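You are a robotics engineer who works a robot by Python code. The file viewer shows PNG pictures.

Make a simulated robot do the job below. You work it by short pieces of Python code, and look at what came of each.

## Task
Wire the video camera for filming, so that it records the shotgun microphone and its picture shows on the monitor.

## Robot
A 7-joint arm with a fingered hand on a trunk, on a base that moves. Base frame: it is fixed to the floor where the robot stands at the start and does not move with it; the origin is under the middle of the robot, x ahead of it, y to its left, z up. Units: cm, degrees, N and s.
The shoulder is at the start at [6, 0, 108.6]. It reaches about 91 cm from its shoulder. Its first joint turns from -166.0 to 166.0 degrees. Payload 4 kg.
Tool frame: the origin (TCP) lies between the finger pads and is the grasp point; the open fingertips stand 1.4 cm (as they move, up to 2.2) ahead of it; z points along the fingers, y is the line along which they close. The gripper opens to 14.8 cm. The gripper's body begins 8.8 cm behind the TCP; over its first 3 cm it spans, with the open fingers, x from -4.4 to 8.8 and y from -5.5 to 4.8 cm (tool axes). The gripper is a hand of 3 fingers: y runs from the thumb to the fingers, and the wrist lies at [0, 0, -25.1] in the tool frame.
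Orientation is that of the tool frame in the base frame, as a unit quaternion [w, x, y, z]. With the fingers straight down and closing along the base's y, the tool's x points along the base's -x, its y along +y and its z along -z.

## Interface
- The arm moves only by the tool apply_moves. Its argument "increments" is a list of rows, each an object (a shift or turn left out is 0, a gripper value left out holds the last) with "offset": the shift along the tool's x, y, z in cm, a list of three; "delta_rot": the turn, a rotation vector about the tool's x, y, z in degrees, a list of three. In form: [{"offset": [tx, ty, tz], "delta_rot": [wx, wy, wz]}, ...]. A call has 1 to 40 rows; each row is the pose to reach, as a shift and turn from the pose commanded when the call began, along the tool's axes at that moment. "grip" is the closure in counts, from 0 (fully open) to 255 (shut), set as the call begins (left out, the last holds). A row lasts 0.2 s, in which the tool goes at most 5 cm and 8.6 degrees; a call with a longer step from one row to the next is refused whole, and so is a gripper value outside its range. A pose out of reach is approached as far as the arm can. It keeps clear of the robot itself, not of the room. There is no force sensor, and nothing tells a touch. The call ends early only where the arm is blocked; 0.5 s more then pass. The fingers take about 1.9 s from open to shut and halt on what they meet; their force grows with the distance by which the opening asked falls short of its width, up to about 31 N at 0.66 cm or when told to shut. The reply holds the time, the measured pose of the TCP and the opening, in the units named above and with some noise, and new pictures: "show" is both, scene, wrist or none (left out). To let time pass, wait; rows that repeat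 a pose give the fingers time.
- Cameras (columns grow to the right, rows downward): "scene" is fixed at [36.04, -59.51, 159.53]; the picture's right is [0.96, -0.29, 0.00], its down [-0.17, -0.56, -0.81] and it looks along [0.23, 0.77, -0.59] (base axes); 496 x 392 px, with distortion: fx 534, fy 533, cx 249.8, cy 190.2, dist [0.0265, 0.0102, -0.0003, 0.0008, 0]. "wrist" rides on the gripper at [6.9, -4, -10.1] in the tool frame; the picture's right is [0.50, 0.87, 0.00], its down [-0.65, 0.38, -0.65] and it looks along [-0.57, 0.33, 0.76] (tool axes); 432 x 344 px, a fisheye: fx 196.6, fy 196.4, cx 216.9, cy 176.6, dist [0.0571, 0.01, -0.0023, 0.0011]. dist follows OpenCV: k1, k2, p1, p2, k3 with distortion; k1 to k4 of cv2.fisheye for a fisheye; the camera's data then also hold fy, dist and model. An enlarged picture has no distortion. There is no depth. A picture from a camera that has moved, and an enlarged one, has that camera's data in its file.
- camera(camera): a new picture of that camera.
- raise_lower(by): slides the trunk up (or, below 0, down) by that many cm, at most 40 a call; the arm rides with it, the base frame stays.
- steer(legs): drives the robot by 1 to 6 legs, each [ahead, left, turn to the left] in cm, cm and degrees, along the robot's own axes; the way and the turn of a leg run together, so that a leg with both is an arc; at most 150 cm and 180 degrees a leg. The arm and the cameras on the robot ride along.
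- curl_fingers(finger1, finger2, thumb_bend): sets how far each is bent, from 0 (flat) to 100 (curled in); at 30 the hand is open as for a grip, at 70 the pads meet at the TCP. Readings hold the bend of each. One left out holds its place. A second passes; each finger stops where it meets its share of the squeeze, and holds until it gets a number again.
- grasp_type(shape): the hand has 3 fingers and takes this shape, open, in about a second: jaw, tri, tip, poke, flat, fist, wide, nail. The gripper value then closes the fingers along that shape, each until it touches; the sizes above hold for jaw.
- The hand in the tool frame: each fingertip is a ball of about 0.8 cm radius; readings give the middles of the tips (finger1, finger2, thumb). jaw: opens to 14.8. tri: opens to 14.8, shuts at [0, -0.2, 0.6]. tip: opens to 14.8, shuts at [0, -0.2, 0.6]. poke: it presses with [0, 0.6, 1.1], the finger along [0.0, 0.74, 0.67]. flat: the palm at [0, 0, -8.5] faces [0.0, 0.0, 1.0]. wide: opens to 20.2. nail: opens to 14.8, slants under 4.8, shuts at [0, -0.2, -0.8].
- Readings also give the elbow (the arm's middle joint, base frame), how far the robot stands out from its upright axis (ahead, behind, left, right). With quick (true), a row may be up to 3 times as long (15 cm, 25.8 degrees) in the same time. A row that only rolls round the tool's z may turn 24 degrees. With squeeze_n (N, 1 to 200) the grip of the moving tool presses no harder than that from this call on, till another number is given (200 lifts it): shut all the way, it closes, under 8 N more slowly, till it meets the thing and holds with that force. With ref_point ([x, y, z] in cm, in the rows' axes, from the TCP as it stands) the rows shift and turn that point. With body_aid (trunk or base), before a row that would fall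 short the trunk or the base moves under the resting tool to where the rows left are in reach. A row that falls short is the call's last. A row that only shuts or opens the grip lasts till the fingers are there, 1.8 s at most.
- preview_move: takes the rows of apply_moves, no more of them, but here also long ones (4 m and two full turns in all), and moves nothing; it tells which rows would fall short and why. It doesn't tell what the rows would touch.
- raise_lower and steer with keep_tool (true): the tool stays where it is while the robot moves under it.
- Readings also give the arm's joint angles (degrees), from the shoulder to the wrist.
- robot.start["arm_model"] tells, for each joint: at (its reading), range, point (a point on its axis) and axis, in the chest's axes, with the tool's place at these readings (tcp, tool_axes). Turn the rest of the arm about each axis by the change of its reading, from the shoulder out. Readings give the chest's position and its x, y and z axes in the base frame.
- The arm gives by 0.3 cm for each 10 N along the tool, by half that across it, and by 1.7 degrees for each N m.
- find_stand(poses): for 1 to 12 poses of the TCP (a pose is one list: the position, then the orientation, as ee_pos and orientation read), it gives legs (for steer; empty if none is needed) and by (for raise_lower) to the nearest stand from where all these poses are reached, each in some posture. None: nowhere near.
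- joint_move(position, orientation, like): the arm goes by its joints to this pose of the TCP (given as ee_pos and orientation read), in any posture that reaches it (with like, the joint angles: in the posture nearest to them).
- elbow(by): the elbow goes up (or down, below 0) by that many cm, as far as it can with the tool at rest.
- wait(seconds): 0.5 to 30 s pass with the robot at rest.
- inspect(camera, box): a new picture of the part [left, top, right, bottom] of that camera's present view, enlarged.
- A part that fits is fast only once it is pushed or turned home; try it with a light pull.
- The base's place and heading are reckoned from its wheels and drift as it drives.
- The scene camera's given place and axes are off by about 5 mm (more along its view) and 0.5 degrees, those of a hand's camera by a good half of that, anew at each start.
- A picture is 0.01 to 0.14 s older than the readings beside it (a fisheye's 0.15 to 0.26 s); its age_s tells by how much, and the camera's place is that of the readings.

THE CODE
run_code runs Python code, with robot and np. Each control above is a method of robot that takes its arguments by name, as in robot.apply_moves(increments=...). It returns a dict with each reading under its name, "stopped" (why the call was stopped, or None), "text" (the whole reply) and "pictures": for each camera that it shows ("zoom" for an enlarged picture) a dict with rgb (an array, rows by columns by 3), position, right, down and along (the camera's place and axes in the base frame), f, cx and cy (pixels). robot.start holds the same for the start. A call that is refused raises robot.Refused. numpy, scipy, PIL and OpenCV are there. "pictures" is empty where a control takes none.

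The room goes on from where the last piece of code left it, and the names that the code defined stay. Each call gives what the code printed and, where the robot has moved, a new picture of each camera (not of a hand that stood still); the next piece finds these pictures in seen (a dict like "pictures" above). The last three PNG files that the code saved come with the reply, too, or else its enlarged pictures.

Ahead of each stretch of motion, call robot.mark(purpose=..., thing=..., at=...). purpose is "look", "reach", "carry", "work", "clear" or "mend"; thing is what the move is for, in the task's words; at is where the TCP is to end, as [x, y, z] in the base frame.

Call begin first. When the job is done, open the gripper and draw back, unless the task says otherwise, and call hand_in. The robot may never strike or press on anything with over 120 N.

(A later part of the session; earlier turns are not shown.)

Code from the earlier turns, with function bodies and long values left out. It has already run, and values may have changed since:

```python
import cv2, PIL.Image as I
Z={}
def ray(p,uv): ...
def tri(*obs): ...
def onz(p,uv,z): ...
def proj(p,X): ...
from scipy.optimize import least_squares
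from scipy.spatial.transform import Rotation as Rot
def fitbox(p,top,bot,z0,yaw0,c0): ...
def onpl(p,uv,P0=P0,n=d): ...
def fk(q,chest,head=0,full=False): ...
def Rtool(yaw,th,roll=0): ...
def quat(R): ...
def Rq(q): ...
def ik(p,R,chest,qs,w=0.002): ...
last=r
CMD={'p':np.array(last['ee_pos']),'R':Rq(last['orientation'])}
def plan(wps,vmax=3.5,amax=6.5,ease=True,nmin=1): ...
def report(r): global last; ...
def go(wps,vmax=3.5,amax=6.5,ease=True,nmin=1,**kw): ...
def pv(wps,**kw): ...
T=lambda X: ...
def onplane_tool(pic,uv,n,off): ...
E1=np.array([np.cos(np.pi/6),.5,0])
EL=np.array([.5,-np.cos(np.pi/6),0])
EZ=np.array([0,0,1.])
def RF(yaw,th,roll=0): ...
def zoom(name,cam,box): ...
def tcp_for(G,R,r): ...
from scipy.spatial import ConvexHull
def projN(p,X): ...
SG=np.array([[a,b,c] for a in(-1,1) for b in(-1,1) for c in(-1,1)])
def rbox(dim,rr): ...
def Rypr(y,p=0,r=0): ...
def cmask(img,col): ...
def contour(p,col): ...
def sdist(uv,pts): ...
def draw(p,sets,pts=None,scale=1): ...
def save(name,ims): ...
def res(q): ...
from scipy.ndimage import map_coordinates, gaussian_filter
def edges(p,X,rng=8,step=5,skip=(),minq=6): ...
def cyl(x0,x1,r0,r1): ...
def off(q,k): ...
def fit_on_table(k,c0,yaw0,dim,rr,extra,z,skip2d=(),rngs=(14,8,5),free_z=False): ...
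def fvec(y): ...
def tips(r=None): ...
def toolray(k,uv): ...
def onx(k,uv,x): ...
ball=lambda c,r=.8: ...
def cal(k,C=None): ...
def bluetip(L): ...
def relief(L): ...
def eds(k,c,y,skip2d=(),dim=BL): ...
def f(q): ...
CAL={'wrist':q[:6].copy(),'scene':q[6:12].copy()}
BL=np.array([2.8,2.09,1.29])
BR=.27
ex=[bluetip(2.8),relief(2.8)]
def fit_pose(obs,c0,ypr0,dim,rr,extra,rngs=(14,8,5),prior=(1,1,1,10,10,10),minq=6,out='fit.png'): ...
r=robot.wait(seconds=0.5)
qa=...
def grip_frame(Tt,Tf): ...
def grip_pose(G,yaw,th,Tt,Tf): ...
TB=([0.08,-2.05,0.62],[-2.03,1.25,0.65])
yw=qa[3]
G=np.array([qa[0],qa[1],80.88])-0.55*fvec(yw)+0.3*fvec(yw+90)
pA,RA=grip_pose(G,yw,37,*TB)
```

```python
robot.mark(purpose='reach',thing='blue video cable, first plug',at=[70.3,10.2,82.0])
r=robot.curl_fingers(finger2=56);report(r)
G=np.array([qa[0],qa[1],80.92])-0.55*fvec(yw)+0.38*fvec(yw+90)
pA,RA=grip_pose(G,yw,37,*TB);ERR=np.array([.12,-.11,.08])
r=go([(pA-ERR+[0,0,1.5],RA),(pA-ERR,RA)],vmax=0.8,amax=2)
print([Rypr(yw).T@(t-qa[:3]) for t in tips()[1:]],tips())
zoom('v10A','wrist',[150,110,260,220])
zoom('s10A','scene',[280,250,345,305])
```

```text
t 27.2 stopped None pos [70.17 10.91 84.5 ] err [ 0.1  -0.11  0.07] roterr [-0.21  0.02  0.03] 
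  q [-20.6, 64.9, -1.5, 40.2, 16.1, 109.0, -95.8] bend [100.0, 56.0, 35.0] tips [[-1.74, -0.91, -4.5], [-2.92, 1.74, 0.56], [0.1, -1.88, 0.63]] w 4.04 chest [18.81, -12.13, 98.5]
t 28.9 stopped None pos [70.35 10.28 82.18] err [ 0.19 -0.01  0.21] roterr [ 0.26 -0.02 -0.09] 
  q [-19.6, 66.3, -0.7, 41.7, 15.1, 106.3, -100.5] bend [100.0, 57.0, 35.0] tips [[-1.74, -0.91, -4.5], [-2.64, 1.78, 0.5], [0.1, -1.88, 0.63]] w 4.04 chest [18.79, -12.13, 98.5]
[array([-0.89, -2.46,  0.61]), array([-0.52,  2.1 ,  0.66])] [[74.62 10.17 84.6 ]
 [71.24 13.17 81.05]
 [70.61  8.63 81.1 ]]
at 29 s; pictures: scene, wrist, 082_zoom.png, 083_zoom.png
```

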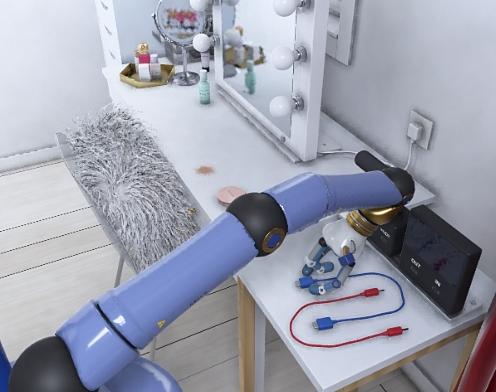

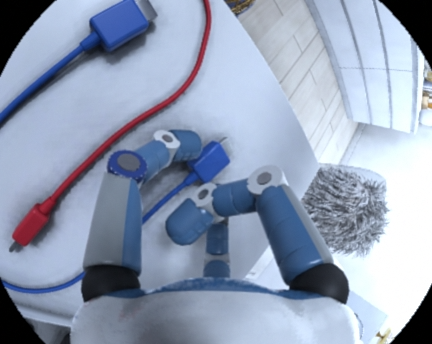

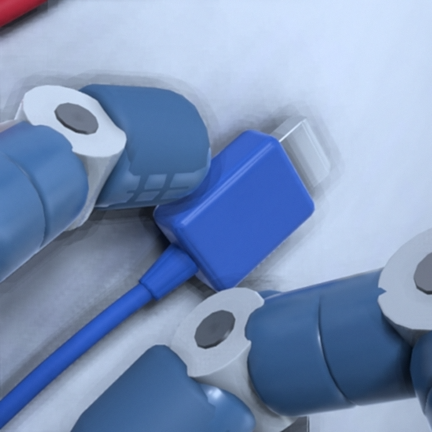

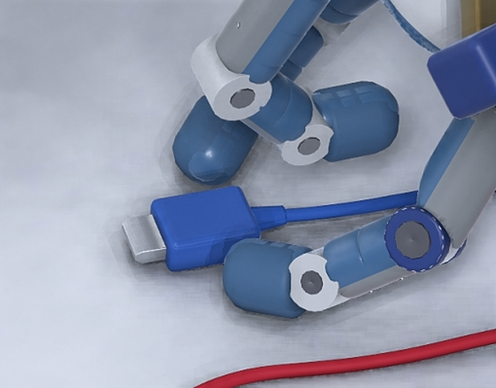

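```python
r=go([(CMD['p']+[0,0,-.12],RA)])
r=robot.curl_fingers(finger2=70);report(r)
print([Rypr(yw).T@(t-qa[:3]) for t in tips()[1:]],tips())
zoom('v11A','wrist',[150,110,260,220])
zoom('s11A','scene',[280,250,345,305])
```

```text
t 29.6 stopped None pos [70.32 10.2  82.26] err [ 0.16 -0.09  0.41] roterr [0.53 0.15 0.09] 
  q [-19.5, 66.3, -0.6, 41.7, 15.1, 106.3, -100.8] bend [100.0, 57.0, 35.0] tips [[-1.74, -0.91, -4.5], [-2.87, 1.73, 0.63], [0.1, -1.88, 0.63]] w 4.04 chest [18.73, -12.16, 98.51]
t 30.9 stopped None pos [70.44 10.36 82.06] err [0.28 0.07 0.21] roterr [ 0.37  0.01 -0.13] 
  q [-19.6, 66.4, -0.7, 41.4, 15.1, 106.3, -100.5] bend [100.0, 64.0, 35.0] tips [[-1.74, -0.91, -4.5], [-1.52, 0.85, 0.89], [0.02, -2.08, 0.66]] w 4.11 chest [18.79, -12.13, 98.5]
[array([-0.38, -1.16,  0.43]), array([-0.72,  2.14,  0.4 ])] [[74.71 10.24 84.48]
 [70.66 11.9  80.87]
 [70.82  8.59 80.85]]
at 31 s; pictures: scene, wrist, 087_zoom.png, 088_zoom.png
```

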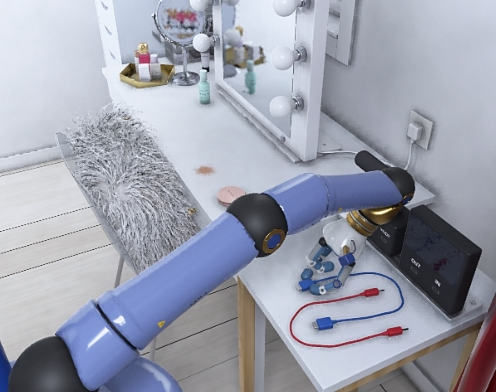

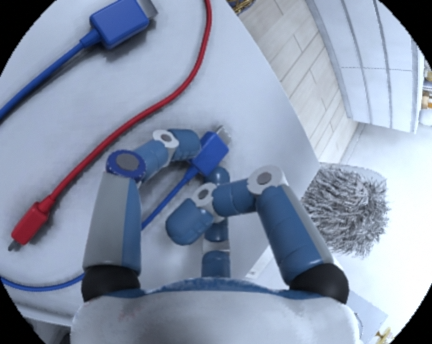

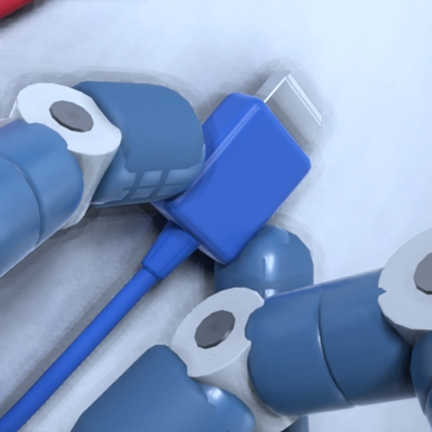

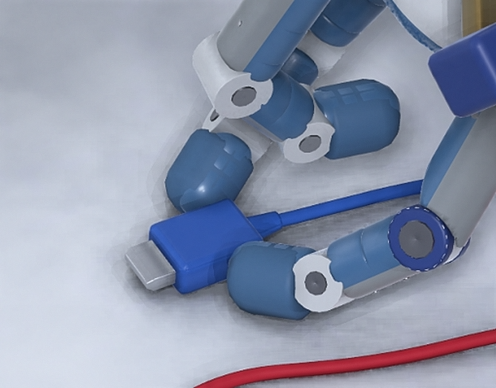

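```python
qa2=fit_pose([('v11A',[[(70,75),(195,85),(212,160),(190,205),(70,215)]]),('s11A',[[(225,235),(320,235),(320,325),(225,320)]])],[70.25,10.3,80.45],[188,0,0],BL,BR,ex,rngs=(20,14,8,5),out='fit0.png');print(qa2)
robot.mark(purpose='carry',thing='blue video cable, first plug, to the monitor IN socket',at=[88.5,-2,85.5])
r=go([(CMD['p']+[0,0,3],RA)],vmax=1.2)
zoom('v12A','wrist',[150,105,260,215])
zoom('s12A','scene',[280,240,345,300])
```

```text
[ 70.    10.07  80.41 184.39   1.32   7.11]
t 32.5 stopped None pos [70.38 10.2  84.97] err [ 0.22 -0.09  0.12] roterr [ 0.11 -0.07 -0.19] 
  q [-19.5, 64.3, -0.4, 40.5, 14.9, 109.3, -99.5] bend [100.0, 60.0, 35.0] tips [[-1.74, -0.91, -4.5], [-2.04, 0.54, 1.44], [-0.03, -2.2, 0.75]] w 4.14 chest [18.8, -12.13, 98.5]
at 33 s; pictures: scene, wrist, fit0.png
```

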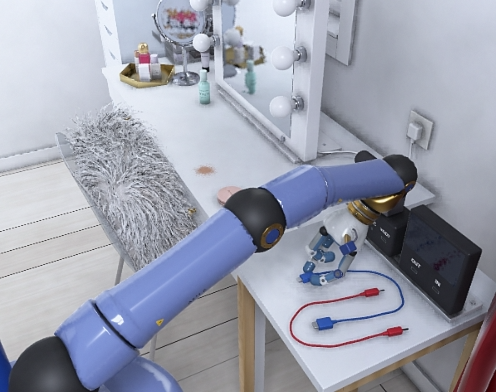

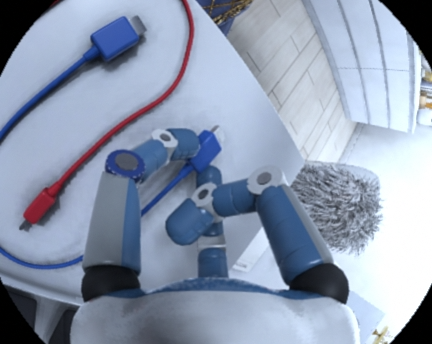

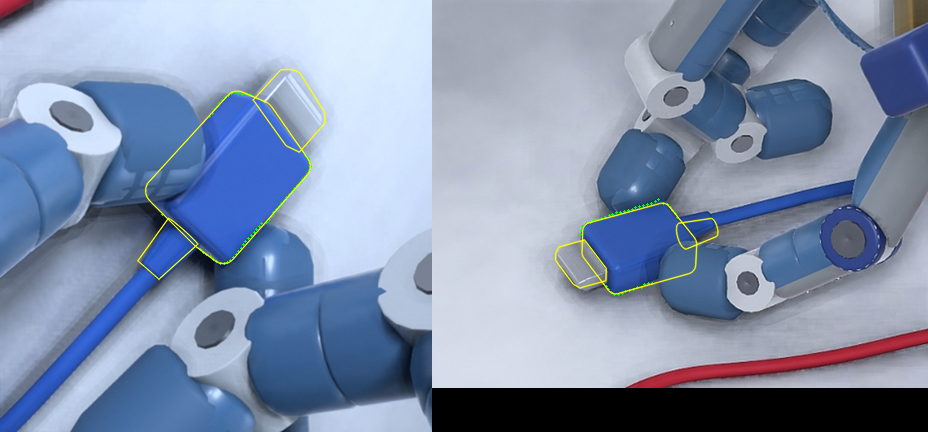

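```python
zoom('v12A','wrist',[160,110,245,195])
zoom('s12A','scene',[288,250,343,295])
save('k.png',[cv2.resize(Z[k]['rgb'],None,fx=1.5,fy=1.5,interpolation=cv2.INTER_CUBIC) for k in ['v12A','s12A']])
print(tips())
```

```text
[[74.65 10.09 87.39]
 [70.75 11.75 82.97]
 [70.78  8.34 83.63]]
at 33 s; pictures: k.png
```

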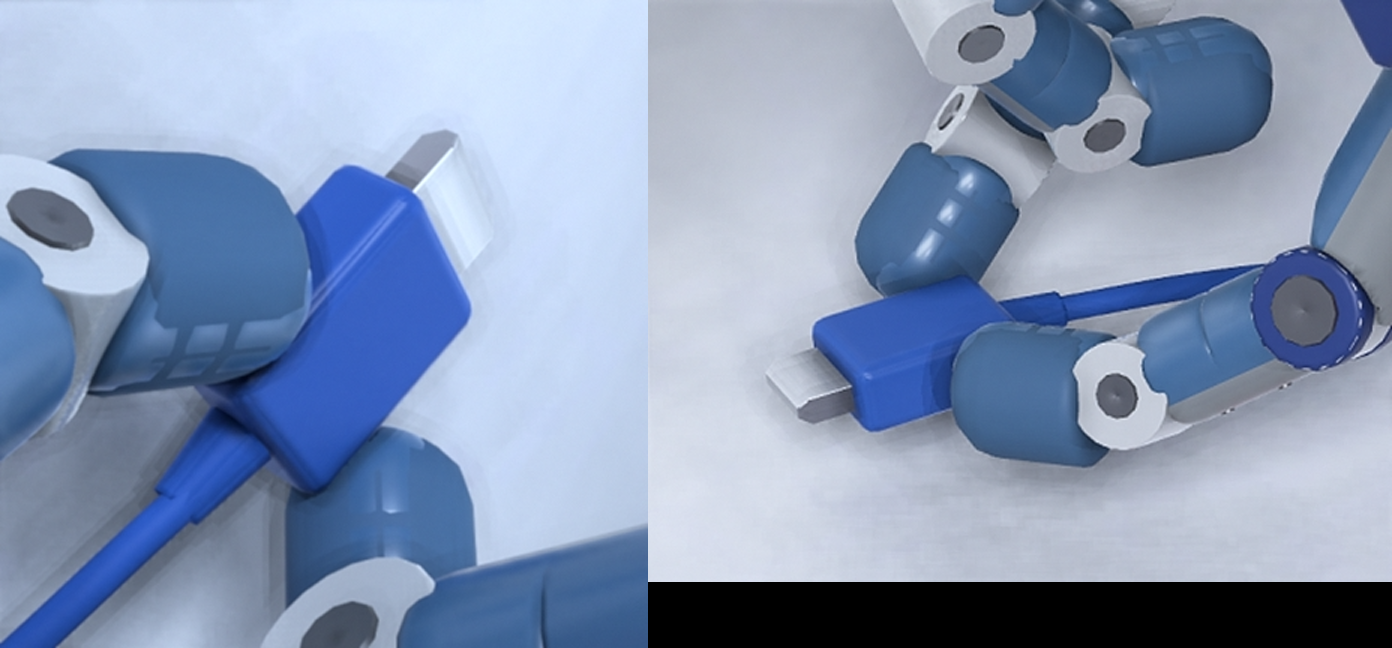

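```python
qa3=fit_pose([('v12A',[[(0,95),(150,100),(212,150),(212,205),(180,250),(60,270),(0,270)]]),('s12A',[[(200,215),(320,210),(320,315),(200,305)]])],[70.0,10.0,83.0],[186,-3,22],BL,BR,ex,rngs=(30,20,14,8,5),prior=(1,1,1,20,20,20),minq=4);print(qa3)
Rp=Rypr(*qa3[3:]);print([Rp.T@(t-qa3[:3]) for t in tips()])
```

```text
[ 69.97   9.92  82.76 181.74  -2.43  23.16]
[array([-4.87,  1.72,  4.08]), array([-0.84, -1.59,  0.87]), array([-0.8 ,  1.79,  0.14])]
at 33 s; pictures: fit.png
```

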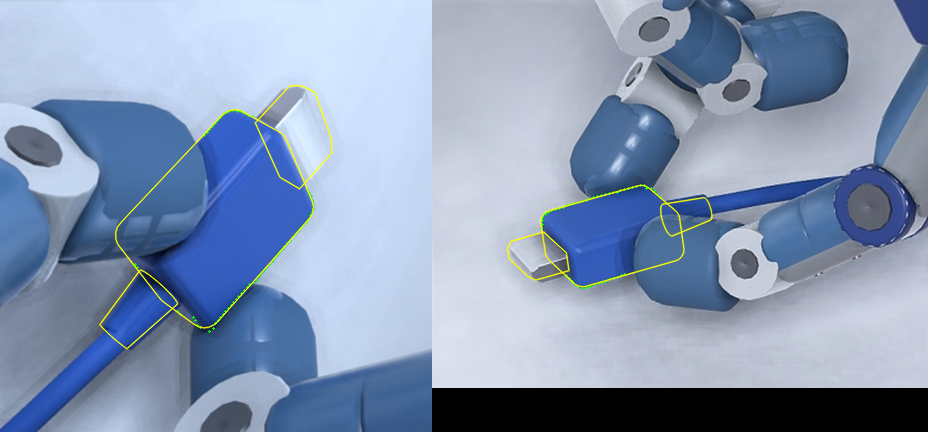

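```python
def in_hand(q,k):
    R_=Z[k]['tR'];return R_.T@(q[:3]-Z[k]['tp']),R_.T@Rypr(*q[3:])
HOLD=in_hand(qa3,'v12A')
def tool_for(c,ypr,H=None):
    H=H or HOLD;R_=Rypr(*ypr)@H[1].T;return np.array(c)-R_@H[0],R_
YS=11.3;d=fvec(YS);sl=fvec(YS+90)
SIN=np.array([91.4,-1.45,84.03])
wps=[tool_for((70.5,9,88),(165,0,23)),tool_for((73,5,91),(115,0,20)),tool_for((78,0,91),(60,0,12)),tool_for((83,-2.8,88),(22,0,3)),tool_for(SIN-d*(3+2.37)+[0,0,.3],(YS,0,0))]
pv(wps,vmax=3,amax=7)
for p_,R_ in wps: print(p_,'wrist',p_+R_@[0,0,-25.1],'cam',p_+R_@[6.9,-4,-10.1],'knuckle',p_+R_@(E1*3.04+[0,0,-3.84]))
```

```text
27 every row is in reach
fingertips at the last pose, as now bent (base frame): [[81.0, -1.8, 88.4], [85.7, -4.3, 85.3], [85.1, -1.0, 84.6]]
[71.06  9.12 90.19] wrist [ 85.94   3.47 109.59] cam [ 71.93   1.17 100.27] knuckle [71.08  8.93 95.08]
[73.35  4.6  93.2 ] wrist [ 77.67 -10.86 112.49] cam [ 67.35  -1.4  102.87] knuckle [72.99  4.35 98.08]
[77.61 -0.36 93.2 ] wrist [ 65.11 -11.44 111.94] cam [ 68.15   1.75 101.67] knuckle [76.61  0.13 97.97]
[82.34 -2.53 90.15] wrist [ 64.6   -0.91 107.83] cam [75.74  6.08 97.07] knuckle [81.58 -0.85 94.68]
[85.52 -2.   86.45] wrist [ 68.21   3.78 103.68] cam [80.55  8.02 92.81] knuckle [85.04  0.02 90.88]
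at 33 s; pictures: scene, wrist
```

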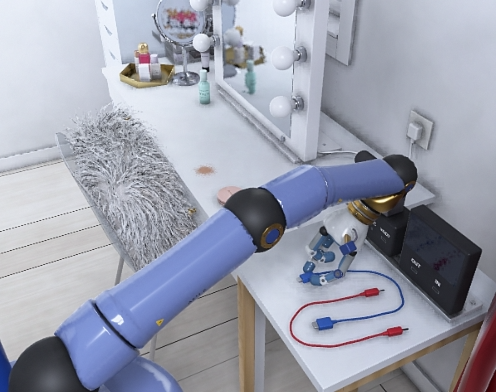

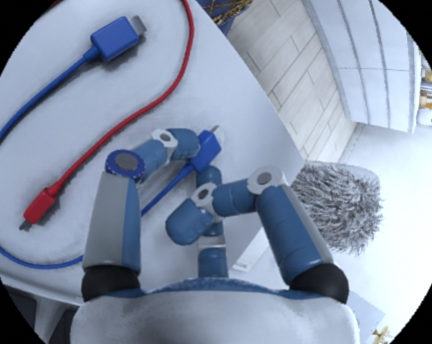

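```python
robot.mark(purpose='carry',thing='blue video cable, first plug, to the monitor IN socket',at=[float(x) for x in wps[-1][0]])
r=go(wps,vmax=3,amax=7)
def around(name,cam,X,half):
    P=robot.camera(camera=cam)['pictures'][cam]
    if cam=='scene':
        u=proj({**P,'model':None},np.array(X)+[-1.0,-.2,0.3])
    else: u=proj(P,X)
    H,W=P['rgb'].shape[:2];hx=half*(1.25 if cam=='scene' else 1)
    return zoom(name,cam,[max(0,u[0]-hx),max(0,u[1]-half),min(W,u[0]+hx),min(H,u[1]+half)])
around('v13','wrist',SIN-d*3.5,70);around('s13','scene',SIN-d*3.5,28)
```

```text
t 38.4 stopped None pos [85.63 -2.12 86.55] err [ 0.11 -0.12  0.1 ] roterr [ 0.05 -0.1  -0.44] 
  q [-64.0, 52.6, -63.3, 103.8, 61.6, 13.9, 16.2] bend [100.0, 61.0, 35.0] tips [[-1.74, -0.91, -4.5], [-1.95, 0.56, 1.27], [-0.06, -2.1, 0.66]] w 4.14 chest [18.9, -12.16, 98.84]
at 38 s; pictures: scene, wrist, 100_zoom.png, 102_zoom.png
```

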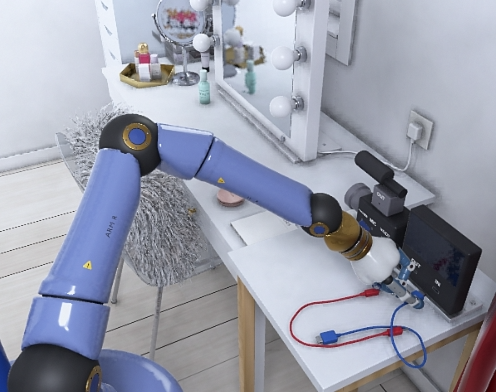

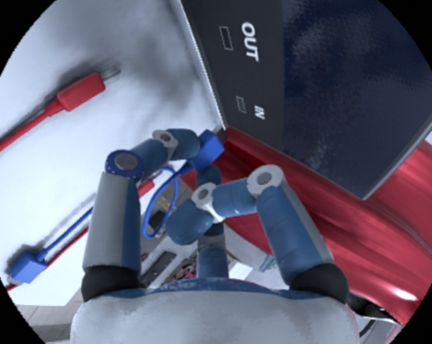

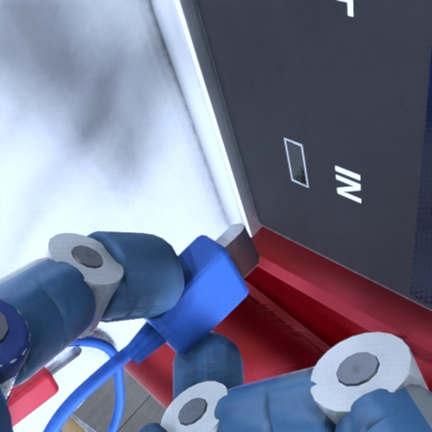

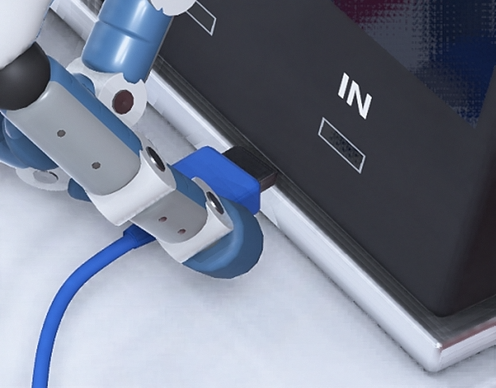

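```python
zoom('v13p','wrist',[180,115,240,175]);zoom('v13s','wrist',[222,84,262,124]);zoom('s13p','scene',[402,280,446,314])
qp=fit_pose([('v13p',[[(0,90),(120,110),(145,190),(130,270),(60,320),(0,330)]]),('s13p',[[(0,170),(130,140),(240,190),(270,270),(200,350),(0,350)]])],SIN-d*5.37+[.1,-.1,.4],[YS,0,0],BL,BR,ex,rngs=(30,20,14,8,5),prior=(1,1,1,20,20,20),minq=4);print(qp)
save('k.png',[cv2.resize(Z[k]['rgb'],None,fx=1.5,fy=1.5,interpolation=cv2.INTER_CUBIC) for k in ['v13p','s13p']])
```

```text
[86.02 -2.63 84.64 15.68  9.27 -0.  ]
at 38 s; pictures: fit.png, k.png
```

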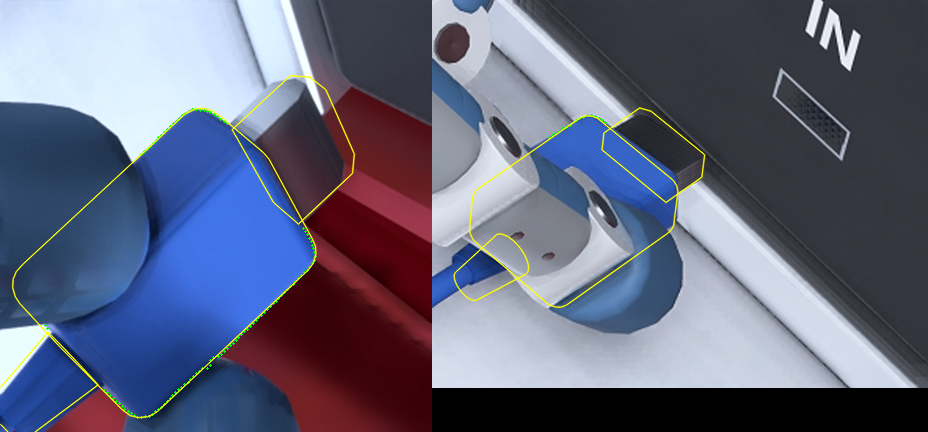

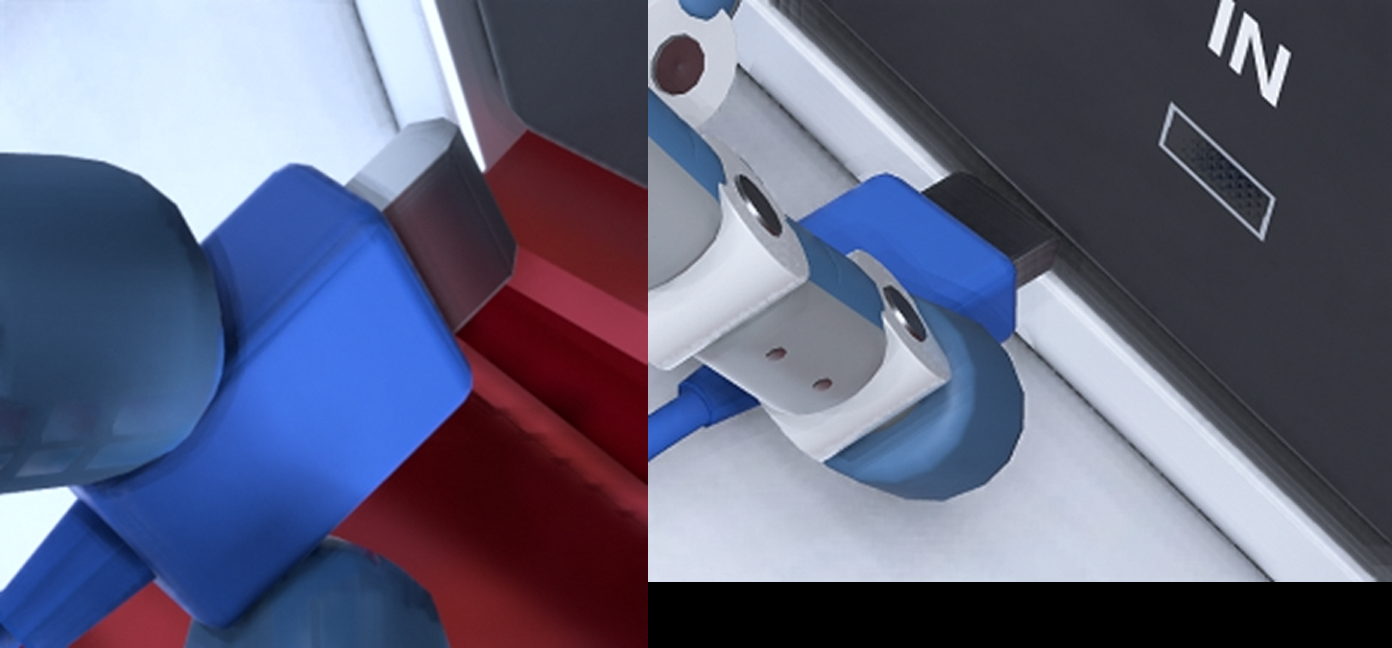

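```python
def ridge(p,X,rng=8,step=3,skip=()):
    uv=projN(p,X);hl=ConvexHull(uv);h=uv[hl.vertices];h=np.vstack([h,h[:1]])
    L=np.r_[0,np.cumsum(np.linalg.norm(np.diff(h,axis=0),axis=1))];s=np.arange(0,L[-1],step)
    P=np.column_stack([np.interp(s,L,h[:,0]),np.interp(s,L,h[:,1])]);eq=hl.equations
    N=eq[(P@eq[:,:2].T+eq[:,2]).argmax(1),:2];keep=np.ones(len(P),bool)
    for S_ in skip: keep&=sdist(projN(p,S_) if S_.shape[1]==3 else S_,P)>4
    im=gaussian_filter(p['rgb'].astype(float).mean(2),.9);t=np.arange(-rng,rng+.01,.2);out=[]
    for a,n in zip(P[keep],N[keep]):
        q=a+t[:,None]*n;v=map_coordinates(im,[q[:,1],q[:,0]],order=3,prefilter=False);i=v.argmax()
        if 1<i<len(t)-2 and v[i]-max(v[0],v[-1])>8: out.append(q[i])
    return np.array(out).reshape(-1,2)
def rect(w,h): return np.array([[0,a*w/2,b*h/2] for a,b in((1,1),(1,-1),(-1,-1),(-1,1))])
def ring(r): a=np.linspace(0,2*np.pi,36,endpoint=False);return np.column_stack([0*a,r*np.cos(a),r*np.sin(a)])
def sock_pts(k,uv,shape,X0,yaw=None,rngs=(7,4,4),skip=()):
    p=cal(k);Rm=Rypr(yaw or YS);n=Rm[:,0];c=onpl(p,uv,X0,n)
    for rng in rngs:
        pts=ridge(p,shape@Rm.T+c,rng,skip=[np.array(s,float) for s in skip])
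        x=least_squares(lambda x:sdist(projN(p,shape@Rm.T+c+Rm[:,1]*x[0]+Rm[:,2]*x[1]),pts),[0,0],loss='soft_l1',x_scale=.05).x
        c=c+Rm[:,1]*x[0]+Rm[:,2]*x[1]
    return pts,c,draw(p,[shape@Rm.T+c],pts)
zoom('v13o','wrist',[205,18,245,58]);zoom('s13s','scene',[422,282,450,304])
HD=rect(1.56,.62);SO=[];ims=[]
for k,uv,n in [('v1IN',(232,168),'IN'),('s0',(251,284),'IN'),('s0',(141,182),'OUTm'),('v13s',None,'IN'),('v13o',None,'OUTm'),('s13s',None,'IN')]:
    if uv is None:
        if k=='v13s': X=onpl(cal('v13'),(296,162),SIN);uv=projN(cal(k),X)[0]
        elif k=='s13s': X=onpl(cal('s13'),(342,145),SIN);uv=projN(cal(k),X)[0]
        else: o,dd=ray(seen['wrist'],(226,38));uv=projN(Z[k],o+10*dd)[0]
    pts,c,im=sock_pts(k,uv,HD,SIN,rngs=(12,7,5) if k[:3] in('v13','s13') else (5,4,3));SO.append((k,n,pts));ims.append(im);print(k,n,c,len(pts))
save('k.png',ims[:3]);save('k2.png',ims[3:])
```

```text
v1IN IN [91.4  -1.47 84.03] 44
s0 IN [91.4  -1.43 84.07] 36
s0 OUTm [90.24  4.34 84.24] 33
v13s IN [91.49 -1.92 83.88] 99
v13o OUTm [90.29  4.09 84.05] 170
s13s IN [91.4  -1.44 84.08] 104
at 38 s; pictures: k.png, k2.png
```

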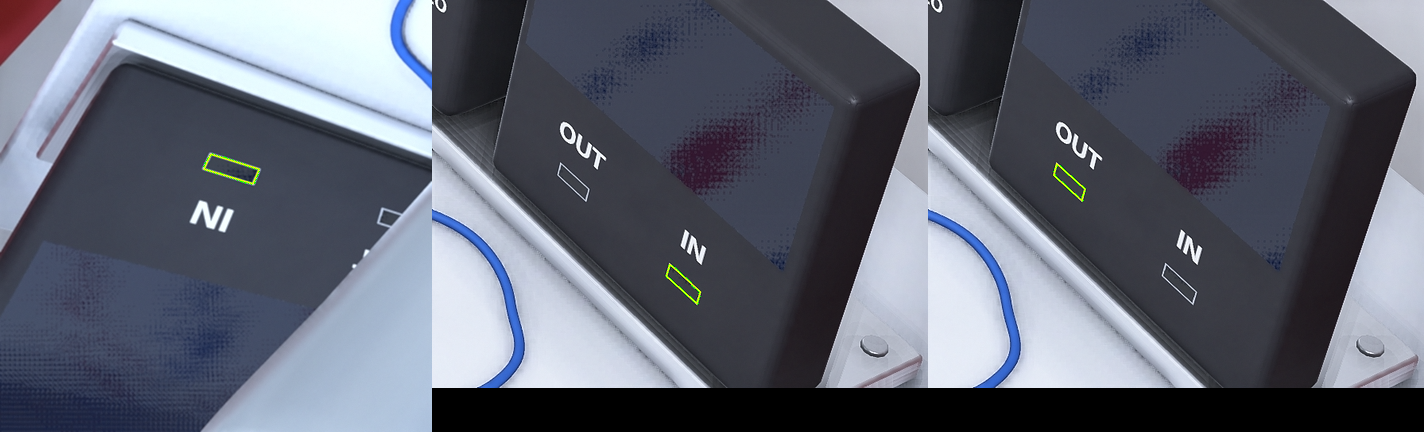

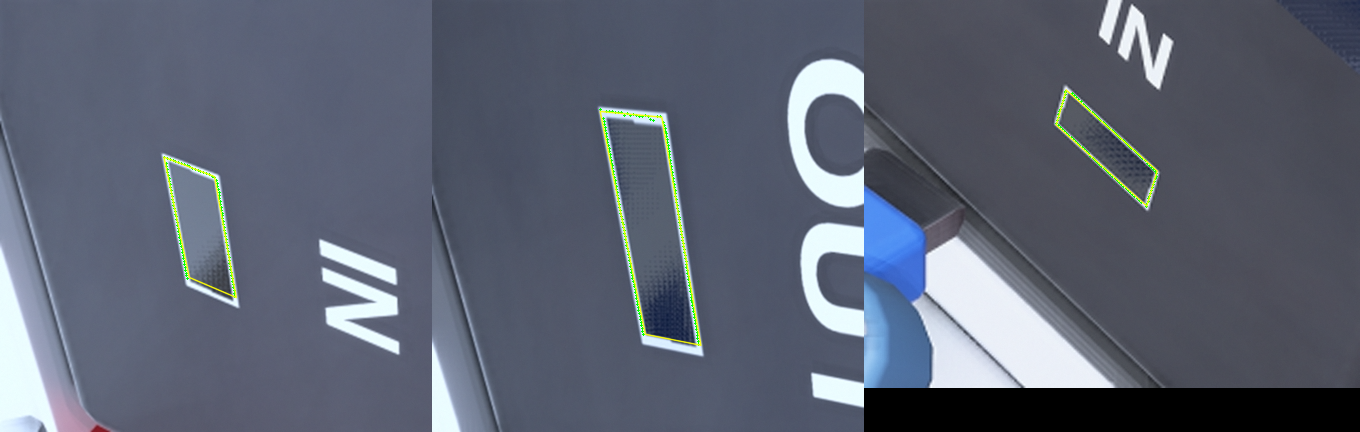

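```python
def parts_blue(m):
    L,W,H,rr,l1,w1,h1,l2,w2,h2,lr,r0,r1=m
    tip=np.vstack([SG*[0,w1/2,h1/2]+[L/2-.05,0,0],SG*[0,w1/2,h1/2]+[L/2+l1,0,0],SG*[0,w2/2,h2/2]+[L/2+l1+l2,0,0]])
    return [rbox([L,W,H],rr),tip,cyl(-L/2+.05,-L/2-lr,r0,r1)]
MB=np.array([2.8,2.09,1.29,.27,.78,1.39,.445,.14,1.15,.24,1.0,.38,.27])
def part_edges(k,parts,q,rng,skip2d=(),minq=4,use=(0,1,2),step=4):
    p=cal(k);Rm=Rypr(*q[3:6]);W=[s@Rm.T+q[:3] for s in parts];out=[]
    for i in range(len(W)):
        if i not in use: out.append(np.zeros((0,2)));continue
        sk=[W[j] for j in range(len(W)) if j!=i]+[np.array(s,float) for s in skip2d]
        if i==2: sk.append(cyl(parts[2][:,0].min()+.05,parts[2][:,0].min()-1.5,.24,.3)@Rm.T+q[:3])
        out.append(edges(p,W[i],rng,step=step,skip=sk,minq=minq))
    return out
def part_res(p,parts,q,E,sig=1.5):
    Rm=Rypr(*q[3:6]);return [sdist(projN(p,s@Rm.T+q[:3]),e)/sig for s,e in zip(parts,E) if len(e)]
def show(k,parts,q,E):
    Rm=Rypr(*q[3:6]);return draw(cal(k),[s@Rm.T+q[:3] for s in parts],np.vstack(E))
def fit_plug(obs,q0_,parts,rngs=(20,12,8,5),prior=(1,1,1,20,20,20),out='fit.png',use=(0,1,2),minq=4):
    q0_=np.array(q0_,float);q=q0_.copy();P=[cal(k) for k,_ in obs]
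    for i,rng in enumerate(rngs):
        Es=[part_edges(k,parts,q,rng,sk,minq,use if rng<=12 else (0,)) for k,sk in obs]
        f=lambda q:np.concatenate(sum([part_res(p,parts,q,E) for p,E in zip(P,Es)],[])+[(q-q0_)/np.array(prior)])
        s=least_squares(f,q,loss='cauchy' if i else 'soft_l1',x_scale=[.1,.1,.1,1,1,1]);q=s.x
    if out: save(out,[show(k,parts,q,E) for (k,_),E in zip(obs,Es)])
    return q,Es
PB=parts_blue(MB);PO=[];ims=[]
SK={'v3A':[[(0,50),(160,50),(172,140),(150,180),(90,200),(0,210)]],'v2A':[[(0,0),(300,0),(295,170),(110,320),(0,420)]],
'v4A':[[(0,50),(160,50),(180,150),(140,200),(0,220)],[(170,300),(300,260),(300,432),(170,432)]],'s4A':[[(215,235),(330,235),(330,330),(215,330)]],
'v12A':[[(0,95),(150,100),(212,150),(212,205),(180,250),(60,270),(0,270)]],'s12A':[[(200,215),(320,210),(320,315),(200,305)]],
'v13p':[[(0,90),(120,110),(155,190),(150,270),(60,325),(0,330)]],'s13p':[[(0,170),(110,140),(245,200),(270,270),(200,350),(0,350)]]}
for k,n,q_ in [('v1B','B',[69.47,-.04,80.33,175.8,0,0]),('v2B','B',[69.47,-.04,80.33,175.8,0,0]),('v3B','B',[69.47,-.04,80.33,175.8,0,0]),('pB','B',[69.47,-.04,80.33,175.8,0,0]),
  ('pA','A',[70.29,10.93,80.33,176,0,0]),('v3A','A',[70.29,10.93,80.33,176,0,0]),('v4A','A',[70.29,10.93,80.33,176,0,0])]:
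    q_,Es=fit_plug([(k,SK.get(k,[]))],q_,PB,rngs=(14,8,6),prior=(1,1,.2,2,.1,.1),out=None);PO.append((k,n,Es[0]));ims.append(show(k,PB,q_,Es[0]))
q12,Es=fit_plug([(k,SK[k]) for k in('v12A','s12A')],qa3,PB,rngs=(12,8,6),out=None);PO+=[('v12A','H1',Es[0]),('s12A','H1',Es[1])]
q13,Es=fit_plug([(k,SK[k]) for k in('v13p','s13p')],qp,PB,rngs=(12,8,6),out=None);PO+=[('v13p','H2',Es[0]),('s13p','H2',Es[1])]
print(q12,q13)
TIPS={'H1':np.array([[70.75,11.75,82.97],[70.78,8.34,83.63]]),'H2':tips()[1:]}
wv=sorted({tuple(np.round(Z[k]['position'],0)) for k,_,_ in PO+SO if Z[k]['cam']=='wrist'});print(wv)
def camn(k,C,nz):
    p=cal(k,C)
    if Z[k]['cam']=='wrist':
        j=wv.index(tuple(np.round(Z[k]['position'],0)));e=nz[6*j:6*j+6];Rn=Rot.from_rotvec(np.radians(e[3:])).as_matrix();t=Z[k]['tp']
        p={**p,'position':t+e[:3]+Rn@(p['position']-t),'right':Rn@p['right'],'down':Rn@p['down'],'along':Rn@p['along']}
    return p
def f(x):
    C={'wrist':x[:6],'scene':x[6:12]};z=x[12];Q={'A':[*x[13:15],z,x[15],0,0],'B':[*x[16:18],z,x[18],0,0],'H1':x[19:25],'H2':x[25:31]}
    m=x[31:44];sin=x[44:47];ys,sp,sw,sh=x[47:51];nz=x[51:];parts=parts_blue(m);out=[]
    for k,n,E in PO: out+=part_res(camn(k,C,nz),parts,np.array(Q[n]),E,2.0)
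    for k,n,pts in SO:
        Rm=Rypr(ys);out.append(sdist(projN(camn(k,C,nz),rect(sw,sh)@Rm.T+sin+(Rm[:,1]*sp if n=='OUTm' else 0)),pts)/1.5)
    for n in TIPS:
        t=(TIPS[n]-Q[n][:3])@Rypr(*Q[n][3:]);out.append([t[:,1].mean()/.08])
    out+=[x[:3]/.3,x[3:6]/.3,x[6:9]/.8,x[9:12]/.5,[(z-80.72)/.08],(m-MB)/.1,nz/np.tile([.05,.05,.05,.15,.15,.15],len(wv))]
    return np.concatenate(out)
x=np.r_[CAL['wrist'],CAL['scene'],80.5,70.29,10.93,176,69.47,-.04,175.8,q12,q13,MB,SIN,YS,5.9,1.6,.63,np.zeros(6*len(wv))]
import time;t0=time.time();s=least_squares(f,x,loss='soft_l1',x_scale=.1,max_nfev=25);x=s.x;sd=np.sqrt(np.diag(np.linalg.inv(s.jac.T@s.jac)));print(time.time()-t0)
for a,b,n in[(0,12,'cal'),(12,19,'zAB'),(19,25,'H1'),(25,31,'H2'),(31,44,'model'),(44,51,'sock')]: print(n,x[a:b],'\n   sd',sd[a:b])
print(x[51:].reshape(-1,6))
save('k.png',ims[:4])
```

```text
[ 69.98   9.91  82.78 182.62  -3.16  22.86] [86.   -2.62 84.67 14.49  7.   -0.41]
[(np.float64(59.0), np.float64(-13.0), np.float64(106.0)), (np.float64(71.0), np.float64(3.0), np.float64(99.0)), (np.float64(71.0), np.float64(4.0), np.float64(93.0)), (np.float64(71.0), np.float64(4.0), np.float64(94.0)), (np.float64(73.0), np.float64(3.0), np.float64(95.0)), (np.float64(81.0), np.float64(8.0), np.float64(93.0))]
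38.65599489212036
cal [ 0.02  0.17 -0.3   0.09 -0.03  0.11  0.27  0.37  0.19  0.37  0.45  0.37] 
   sd [0.11 0.09 0.1  0.19 0.16 0.19 0.4  0.31 0.39 0.15 0.23 0.16]
zAB [ 80.62  70.22  10.83 175.58  69.37  -0.13 175.6 ] 
   sd [0.13 0.06 0.08 0.27 0.05 0.07 0.24]
H1 [ 69.96   9.87  82.99 182.37  -2.96  22.92] 
   sd [0.06 0.07 0.13 0.53 0.69 0.7 ]
H2 [86.09 -2.59 84.73 14.25  6.96 -3.11] 
   sd [0.06 0.06 0.15 0.49 0.35 0.69]
model [2.79 2.08 1.28 0.26 0.7  1.34 0.56 0.2  1.26 0.19 1.   0.4  0.28] 
   sd [0.01 0.01 0.02 0.01 0.02 0.01 0.02 0.02 0.03 0.04 0.1  0.01 0.01]
sock [91.28 -1.6  84.28  9.89  5.96  1.58  0.62] 
   sd [0.07 0.07 0.15 0.26 0.03 0.01 0.  ]
[[ 0.07 -0.01  0.01 -0.01 -0.16 -0.05]
 [ 0.02 -0.02 -0.09  0.07 -0.05  0.03]
 [-0.02  0.05 -0.01  0.01  0.03 -0.04]
 [-0.11 -0.02  0.12 -0.07  0.04 -0.03]
 [ 0.01  0.02  0.    0.02 -0.01  0.01]
 [-0.01  0.02  0.02  0.03 -0.11  0.1 ]]
at 38 s; pictures: k.png
```

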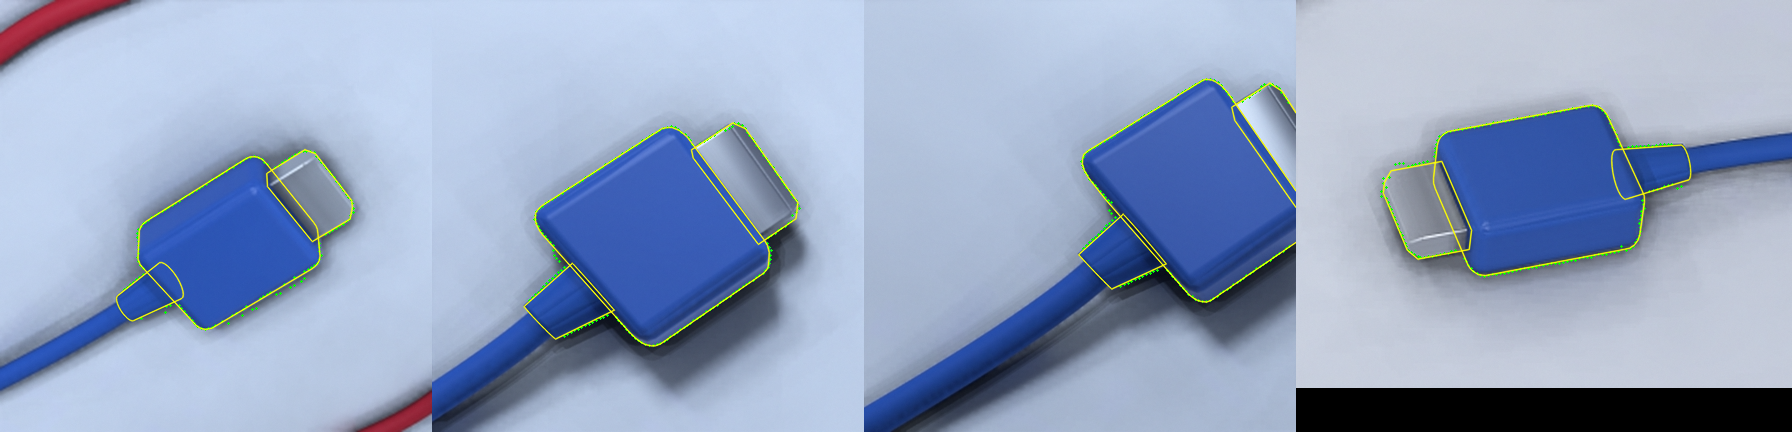

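```python
CAL={'wrist':x[:6].copy(),'scene':x[6:12].copy()};XB=x.copy();MB=x[31:44].copy();MB[5]=1.37;MB[6]=.53;MB[8]=1.2;MB[9]=.24;PB=parts_blue(MB);SIN=x[44:47].copy();YS=float(x[47]);HD=rect(1.58,.62)
d=fvec(YS);sl=fvec(YS+90);RS=Rypr(YS);LT=MB[0]/2+.9
q13,Es=fit_plug([(k,SK[k]) for k in('v13p','s13p')],x[25:31],PB,rngs=(12,8,6));print(q13)
HOLD=in_hand(q13,'v13p')
p_=cal('v4K');o,dd=ray(p_,(199,200));o=Z['v4K']['tR'].T@(o-Z['v4K']['tp']);dd=Z['v4K']['tR'].T@dd;K=o+dd*(0.95-o@EL)/(dd@EL);KN=K-0.95*EL;print('knuckle',KN@E1,KN[2])
def clear(c,ypr,S_):
    p_,R_=tool_for(c,ypr)
    for n,X,rad in[('knuckle',KN,1.0),('finger base',E1*3.5+[0,0,-9],1.2),('camera',np.array([7.3,-4.2,-10.6]),1.4),('body',E1*0+[0,0,-10.5],5.2),('f2',np.array(last['fingertips'][1]),1),('thumb',np.array(last['fingertips'][2]),1)]:
        v=RS.T@(p_+R_@X-S_);print(' ',n,v,'gap',round(-v[0]-rad,2))
clear(SIN-d*1.4,(YS,0,0),SIN)
print(tips(),(tips()-q13[:3])@Rypr(*q13[3:]))
```

```text
[86.07 -2.6  84.73 13.77  6.48 -4.04]
knuckle 3.091555348055385 -4.050529936595917
  knuckle [-1.05  2.28  6.61] gap 0.05
  finger base [-3.34  4.01 10.66] gap 2.14
  camera [-3.17 11.43  9.6 ] gap 1.77
  body [-7.09  3.99 10.03] gap 1.89
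  f2 [-2.1  -1.56  0.71] gap 1.1
  thumb [-1.99  1.71  0.15] gap 0.99
[[81.13 -1.86 88.51]
 [85.66 -4.25 85.46]
 [85.09 -1.07 84.69]] [[-4.16  1.59  4.4 ]
 [-0.7  -1.56  0.71]
 [-0.59  1.71  0.15]]
at 38 s; pictures: fit.png
```

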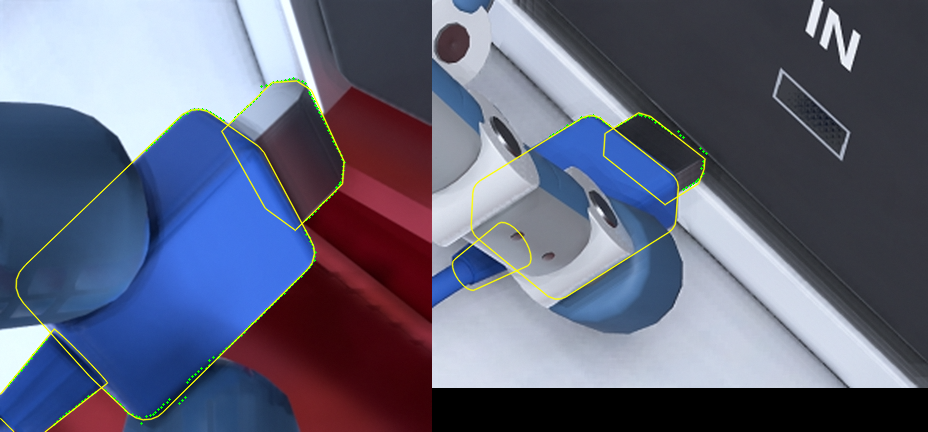

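```python
def cmd_for(c,ypr,k):
    """command that puts the plug at c,ypr, allowing for the arm's standing error when view k was taken"""
    p_,R_=tool_for(c,ypr);e=CE[k];return p_-e[0],e[1].T@R_
CE={}
def note_err(k): CE[k]=(Z[k]['tp']-CMD['p'],Z[k]['tR']@CMD['R'].T)
note_err('v13p')
def plug_c(S_,gap,ypr,lt): return S_-d*gap-Rypr(*ypr)[:,0]*lt
ypr=(YS,1.5,0)
r=go([cmd_for(plug_c(SIN,.5,ypr,LT),ypr,'v13p')],vmax=1,amax=2.5)
zoom('v14p','wrist',[180,108,246,174]);zoom('s14p','scene',[412,278,452,309]);note_err('v14p')
save('k.png',[cv2.resize(Z[k]['rgb'],None,fx=1.5,fy=1.5,interpolation=cv2.INTER_CUBIC) for k in ['v14p','s14p']])
```

```text
t 39.9 stopped None pos [88.4  -1.66 85.98] err [ 0.22 -0.09 -0.01] roterr [-0.02 -0.12 -0.13] 
  q [-60.3, 61.1, -69.5, 91.1, 58.7, 31.3, 27.1] bend [100.0, 61.0, 35.0] tips [[-1.74, -0.91, -4.5], [-1.95, 0.56, 1.27], [-0.06, -2.1, 0.66]] w 4.14 chest [18.94, -12.14, 98.43]
at 40 s; pictures: scene, wrist, k.png
```

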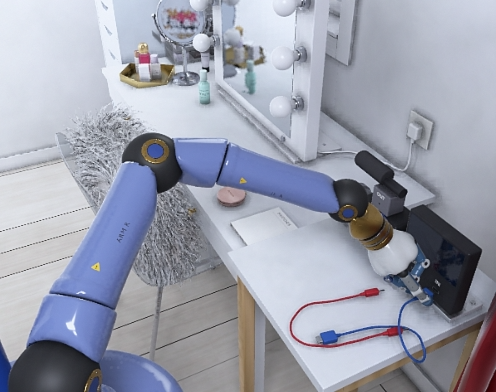

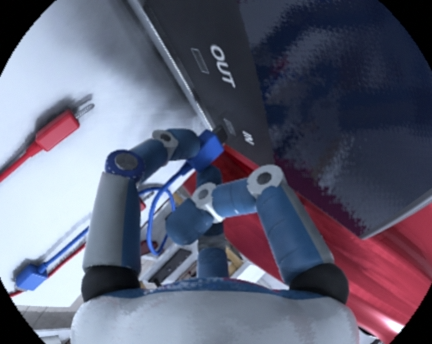

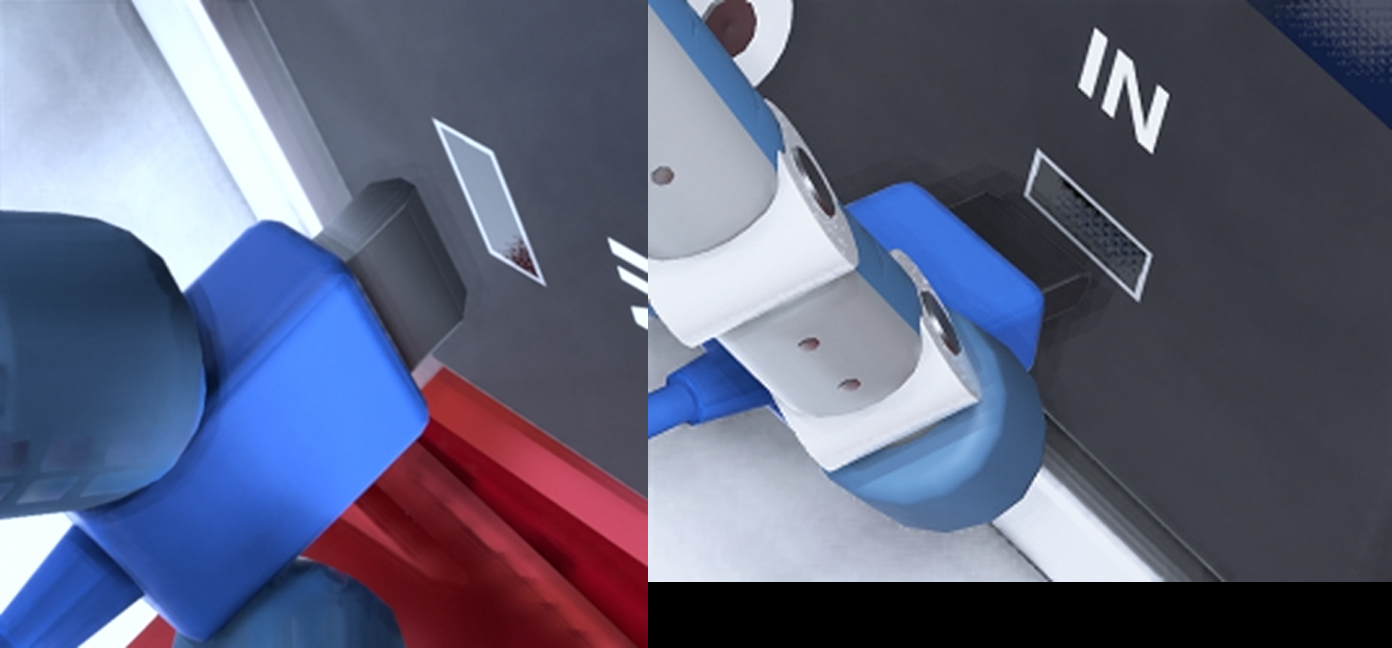

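```python
def register(k,S_,shape,skip=(),uv=None,rngs=(14,8,5)):
    """shift view k sideways so that the socket seen in it falls on S_"""
    p=cal(k)
    if uv is None: uv=projN(p,S_)[0]
    pts,c,im=sock_pts(k,uv,shape,S_,rngs=rngs,skip=skip)
    v=c-p['position'];v/=np.linalg.norm(v);dl=S_-c;dl-=v*(dl@v)
    Z[k+'r']={**Z[k],'position':Z[k]['position']+dl};print(k,'shift',dl,len(pts));return im
def rel(q,S_,lt):
    t=RS.T@(q[:3]+Rypr(*q[3:])[:,0]*lt-S_);print('tip rel. socket (in, left, up)',t,'yaw',round(q[3]-YS,1),'pitch',round(q[4],1),'roll',round(q[5],1));return t
im1=register('v14p',SIN,HD,uv=(326,134));im2=register('s14p',SIN,HD,uv=(294,150))
save('k.png',[im1,im2])
def guess(k,H=None):
    H=H or HOLD;R_=Z[k]['tR']@H[1];e=Rot.from_matrix(R_).as_euler('ZYX',degrees=True);return np.r_[Z[k]['tp']+Z[k]['tR']@H[0],e[0],-e[1],e[2]]
SK['v14p']=[[(0,130),(100,145),(140,220),(138,290),(60,345),(0,350)]];SK['s14p']=[[(0,100),(125,110),(170,160),(265,240),(270,300),(200,360),(0,360)]]
g=guess('v14p');rel(g,SIN,LT)
q14,Es=fit_plug([('v14pr',SK['v14p']),('s14pr',SK['s14p'])],g,PB,rngs=(14,10,7,5),minq=3);t=rel(q14,SIN,LT)
```

```text
v14p shift [-0.07 -0.08  0.04] 89
s14p shift [0. 0. 0.] 85
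tip rel. socket (in, left, up) [-0.39  0.02 -0.11] yaw 0.3 pitch 1.5 roll -0.1
tip rel. socket (in, left, up) [-0.49  0.06 -0.15] yaw -0.2 pitch 0.4 roll 0.7
at 40 s; pictures: k.png, fit.png
```

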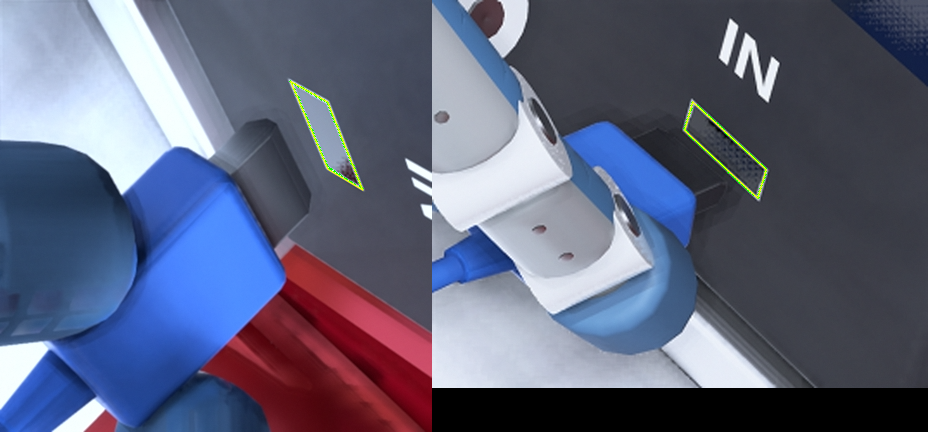

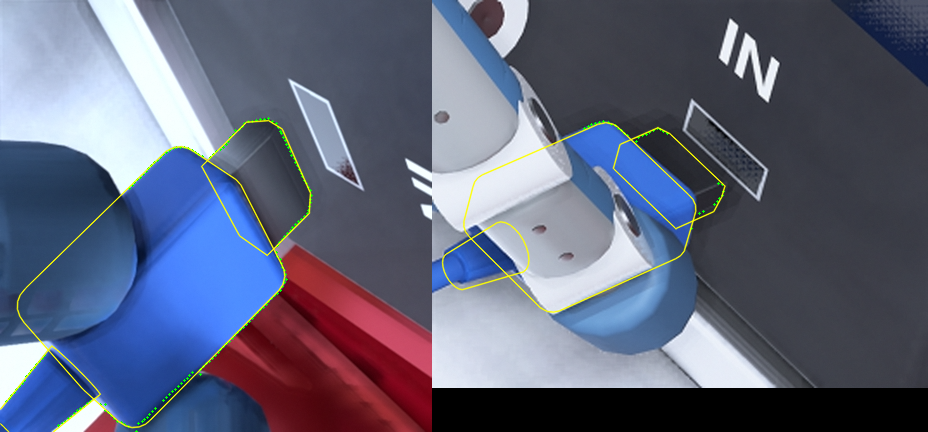

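```python
robot.mark(purpose='work',thing='blue plug into the monitor IN socket',at=[float(v) for v in CMD['p']+d*1.5])
HOLD=in_hand(q14,'v14p')
p0=CMD['p']+RS@[0,-t[1],-t[2]];R0=CMD['R']
r=go([(p0+d*.15,R0),(p0+d*.95,R0)],vmax=.25)
def look(n,S_,wb=[180,108,246,174],sb=[412,278,452,309]):
    zoom('v%sp'%n,'wrist',wb);zoom('s%sp'%n,'scene',sb);note_err('v%sp'%n)
    save('k.png',[cv2.resize(Z[k%n]['rgb'],None,fx=1.5,fy=1.5,interpolation=cv2.INTER_CUBIC) for k in ['v%sp','s%sp']])
look(15,SIN);rel(guess('v15p'),SIN,LT)
```

```text
t 41.4 stopped None pos [89.14 -1.48 86.21] err [ 0.01 -0.02  0.07] roterr [-0.09  0.01 -0.06] 
  q [-59.1, 61.9, -69.7, 88.7, 58.1, 32.5, 28.2] bend [100.0, 60.0, 35.0] tips [[-1.74, -0.91, -4.5], [-2.16, 0.41, 1.28], [0.0, -2.16, 0.72]] w 4.14 chest [18.9, -12.14, 98.43]
tip rel. socket (in, left, up) [0.26 0.11 0.08] yaw -0.2 pitch 0.3 roll 0.6
at 41 s; pictures: scene, wrist, k.png
```

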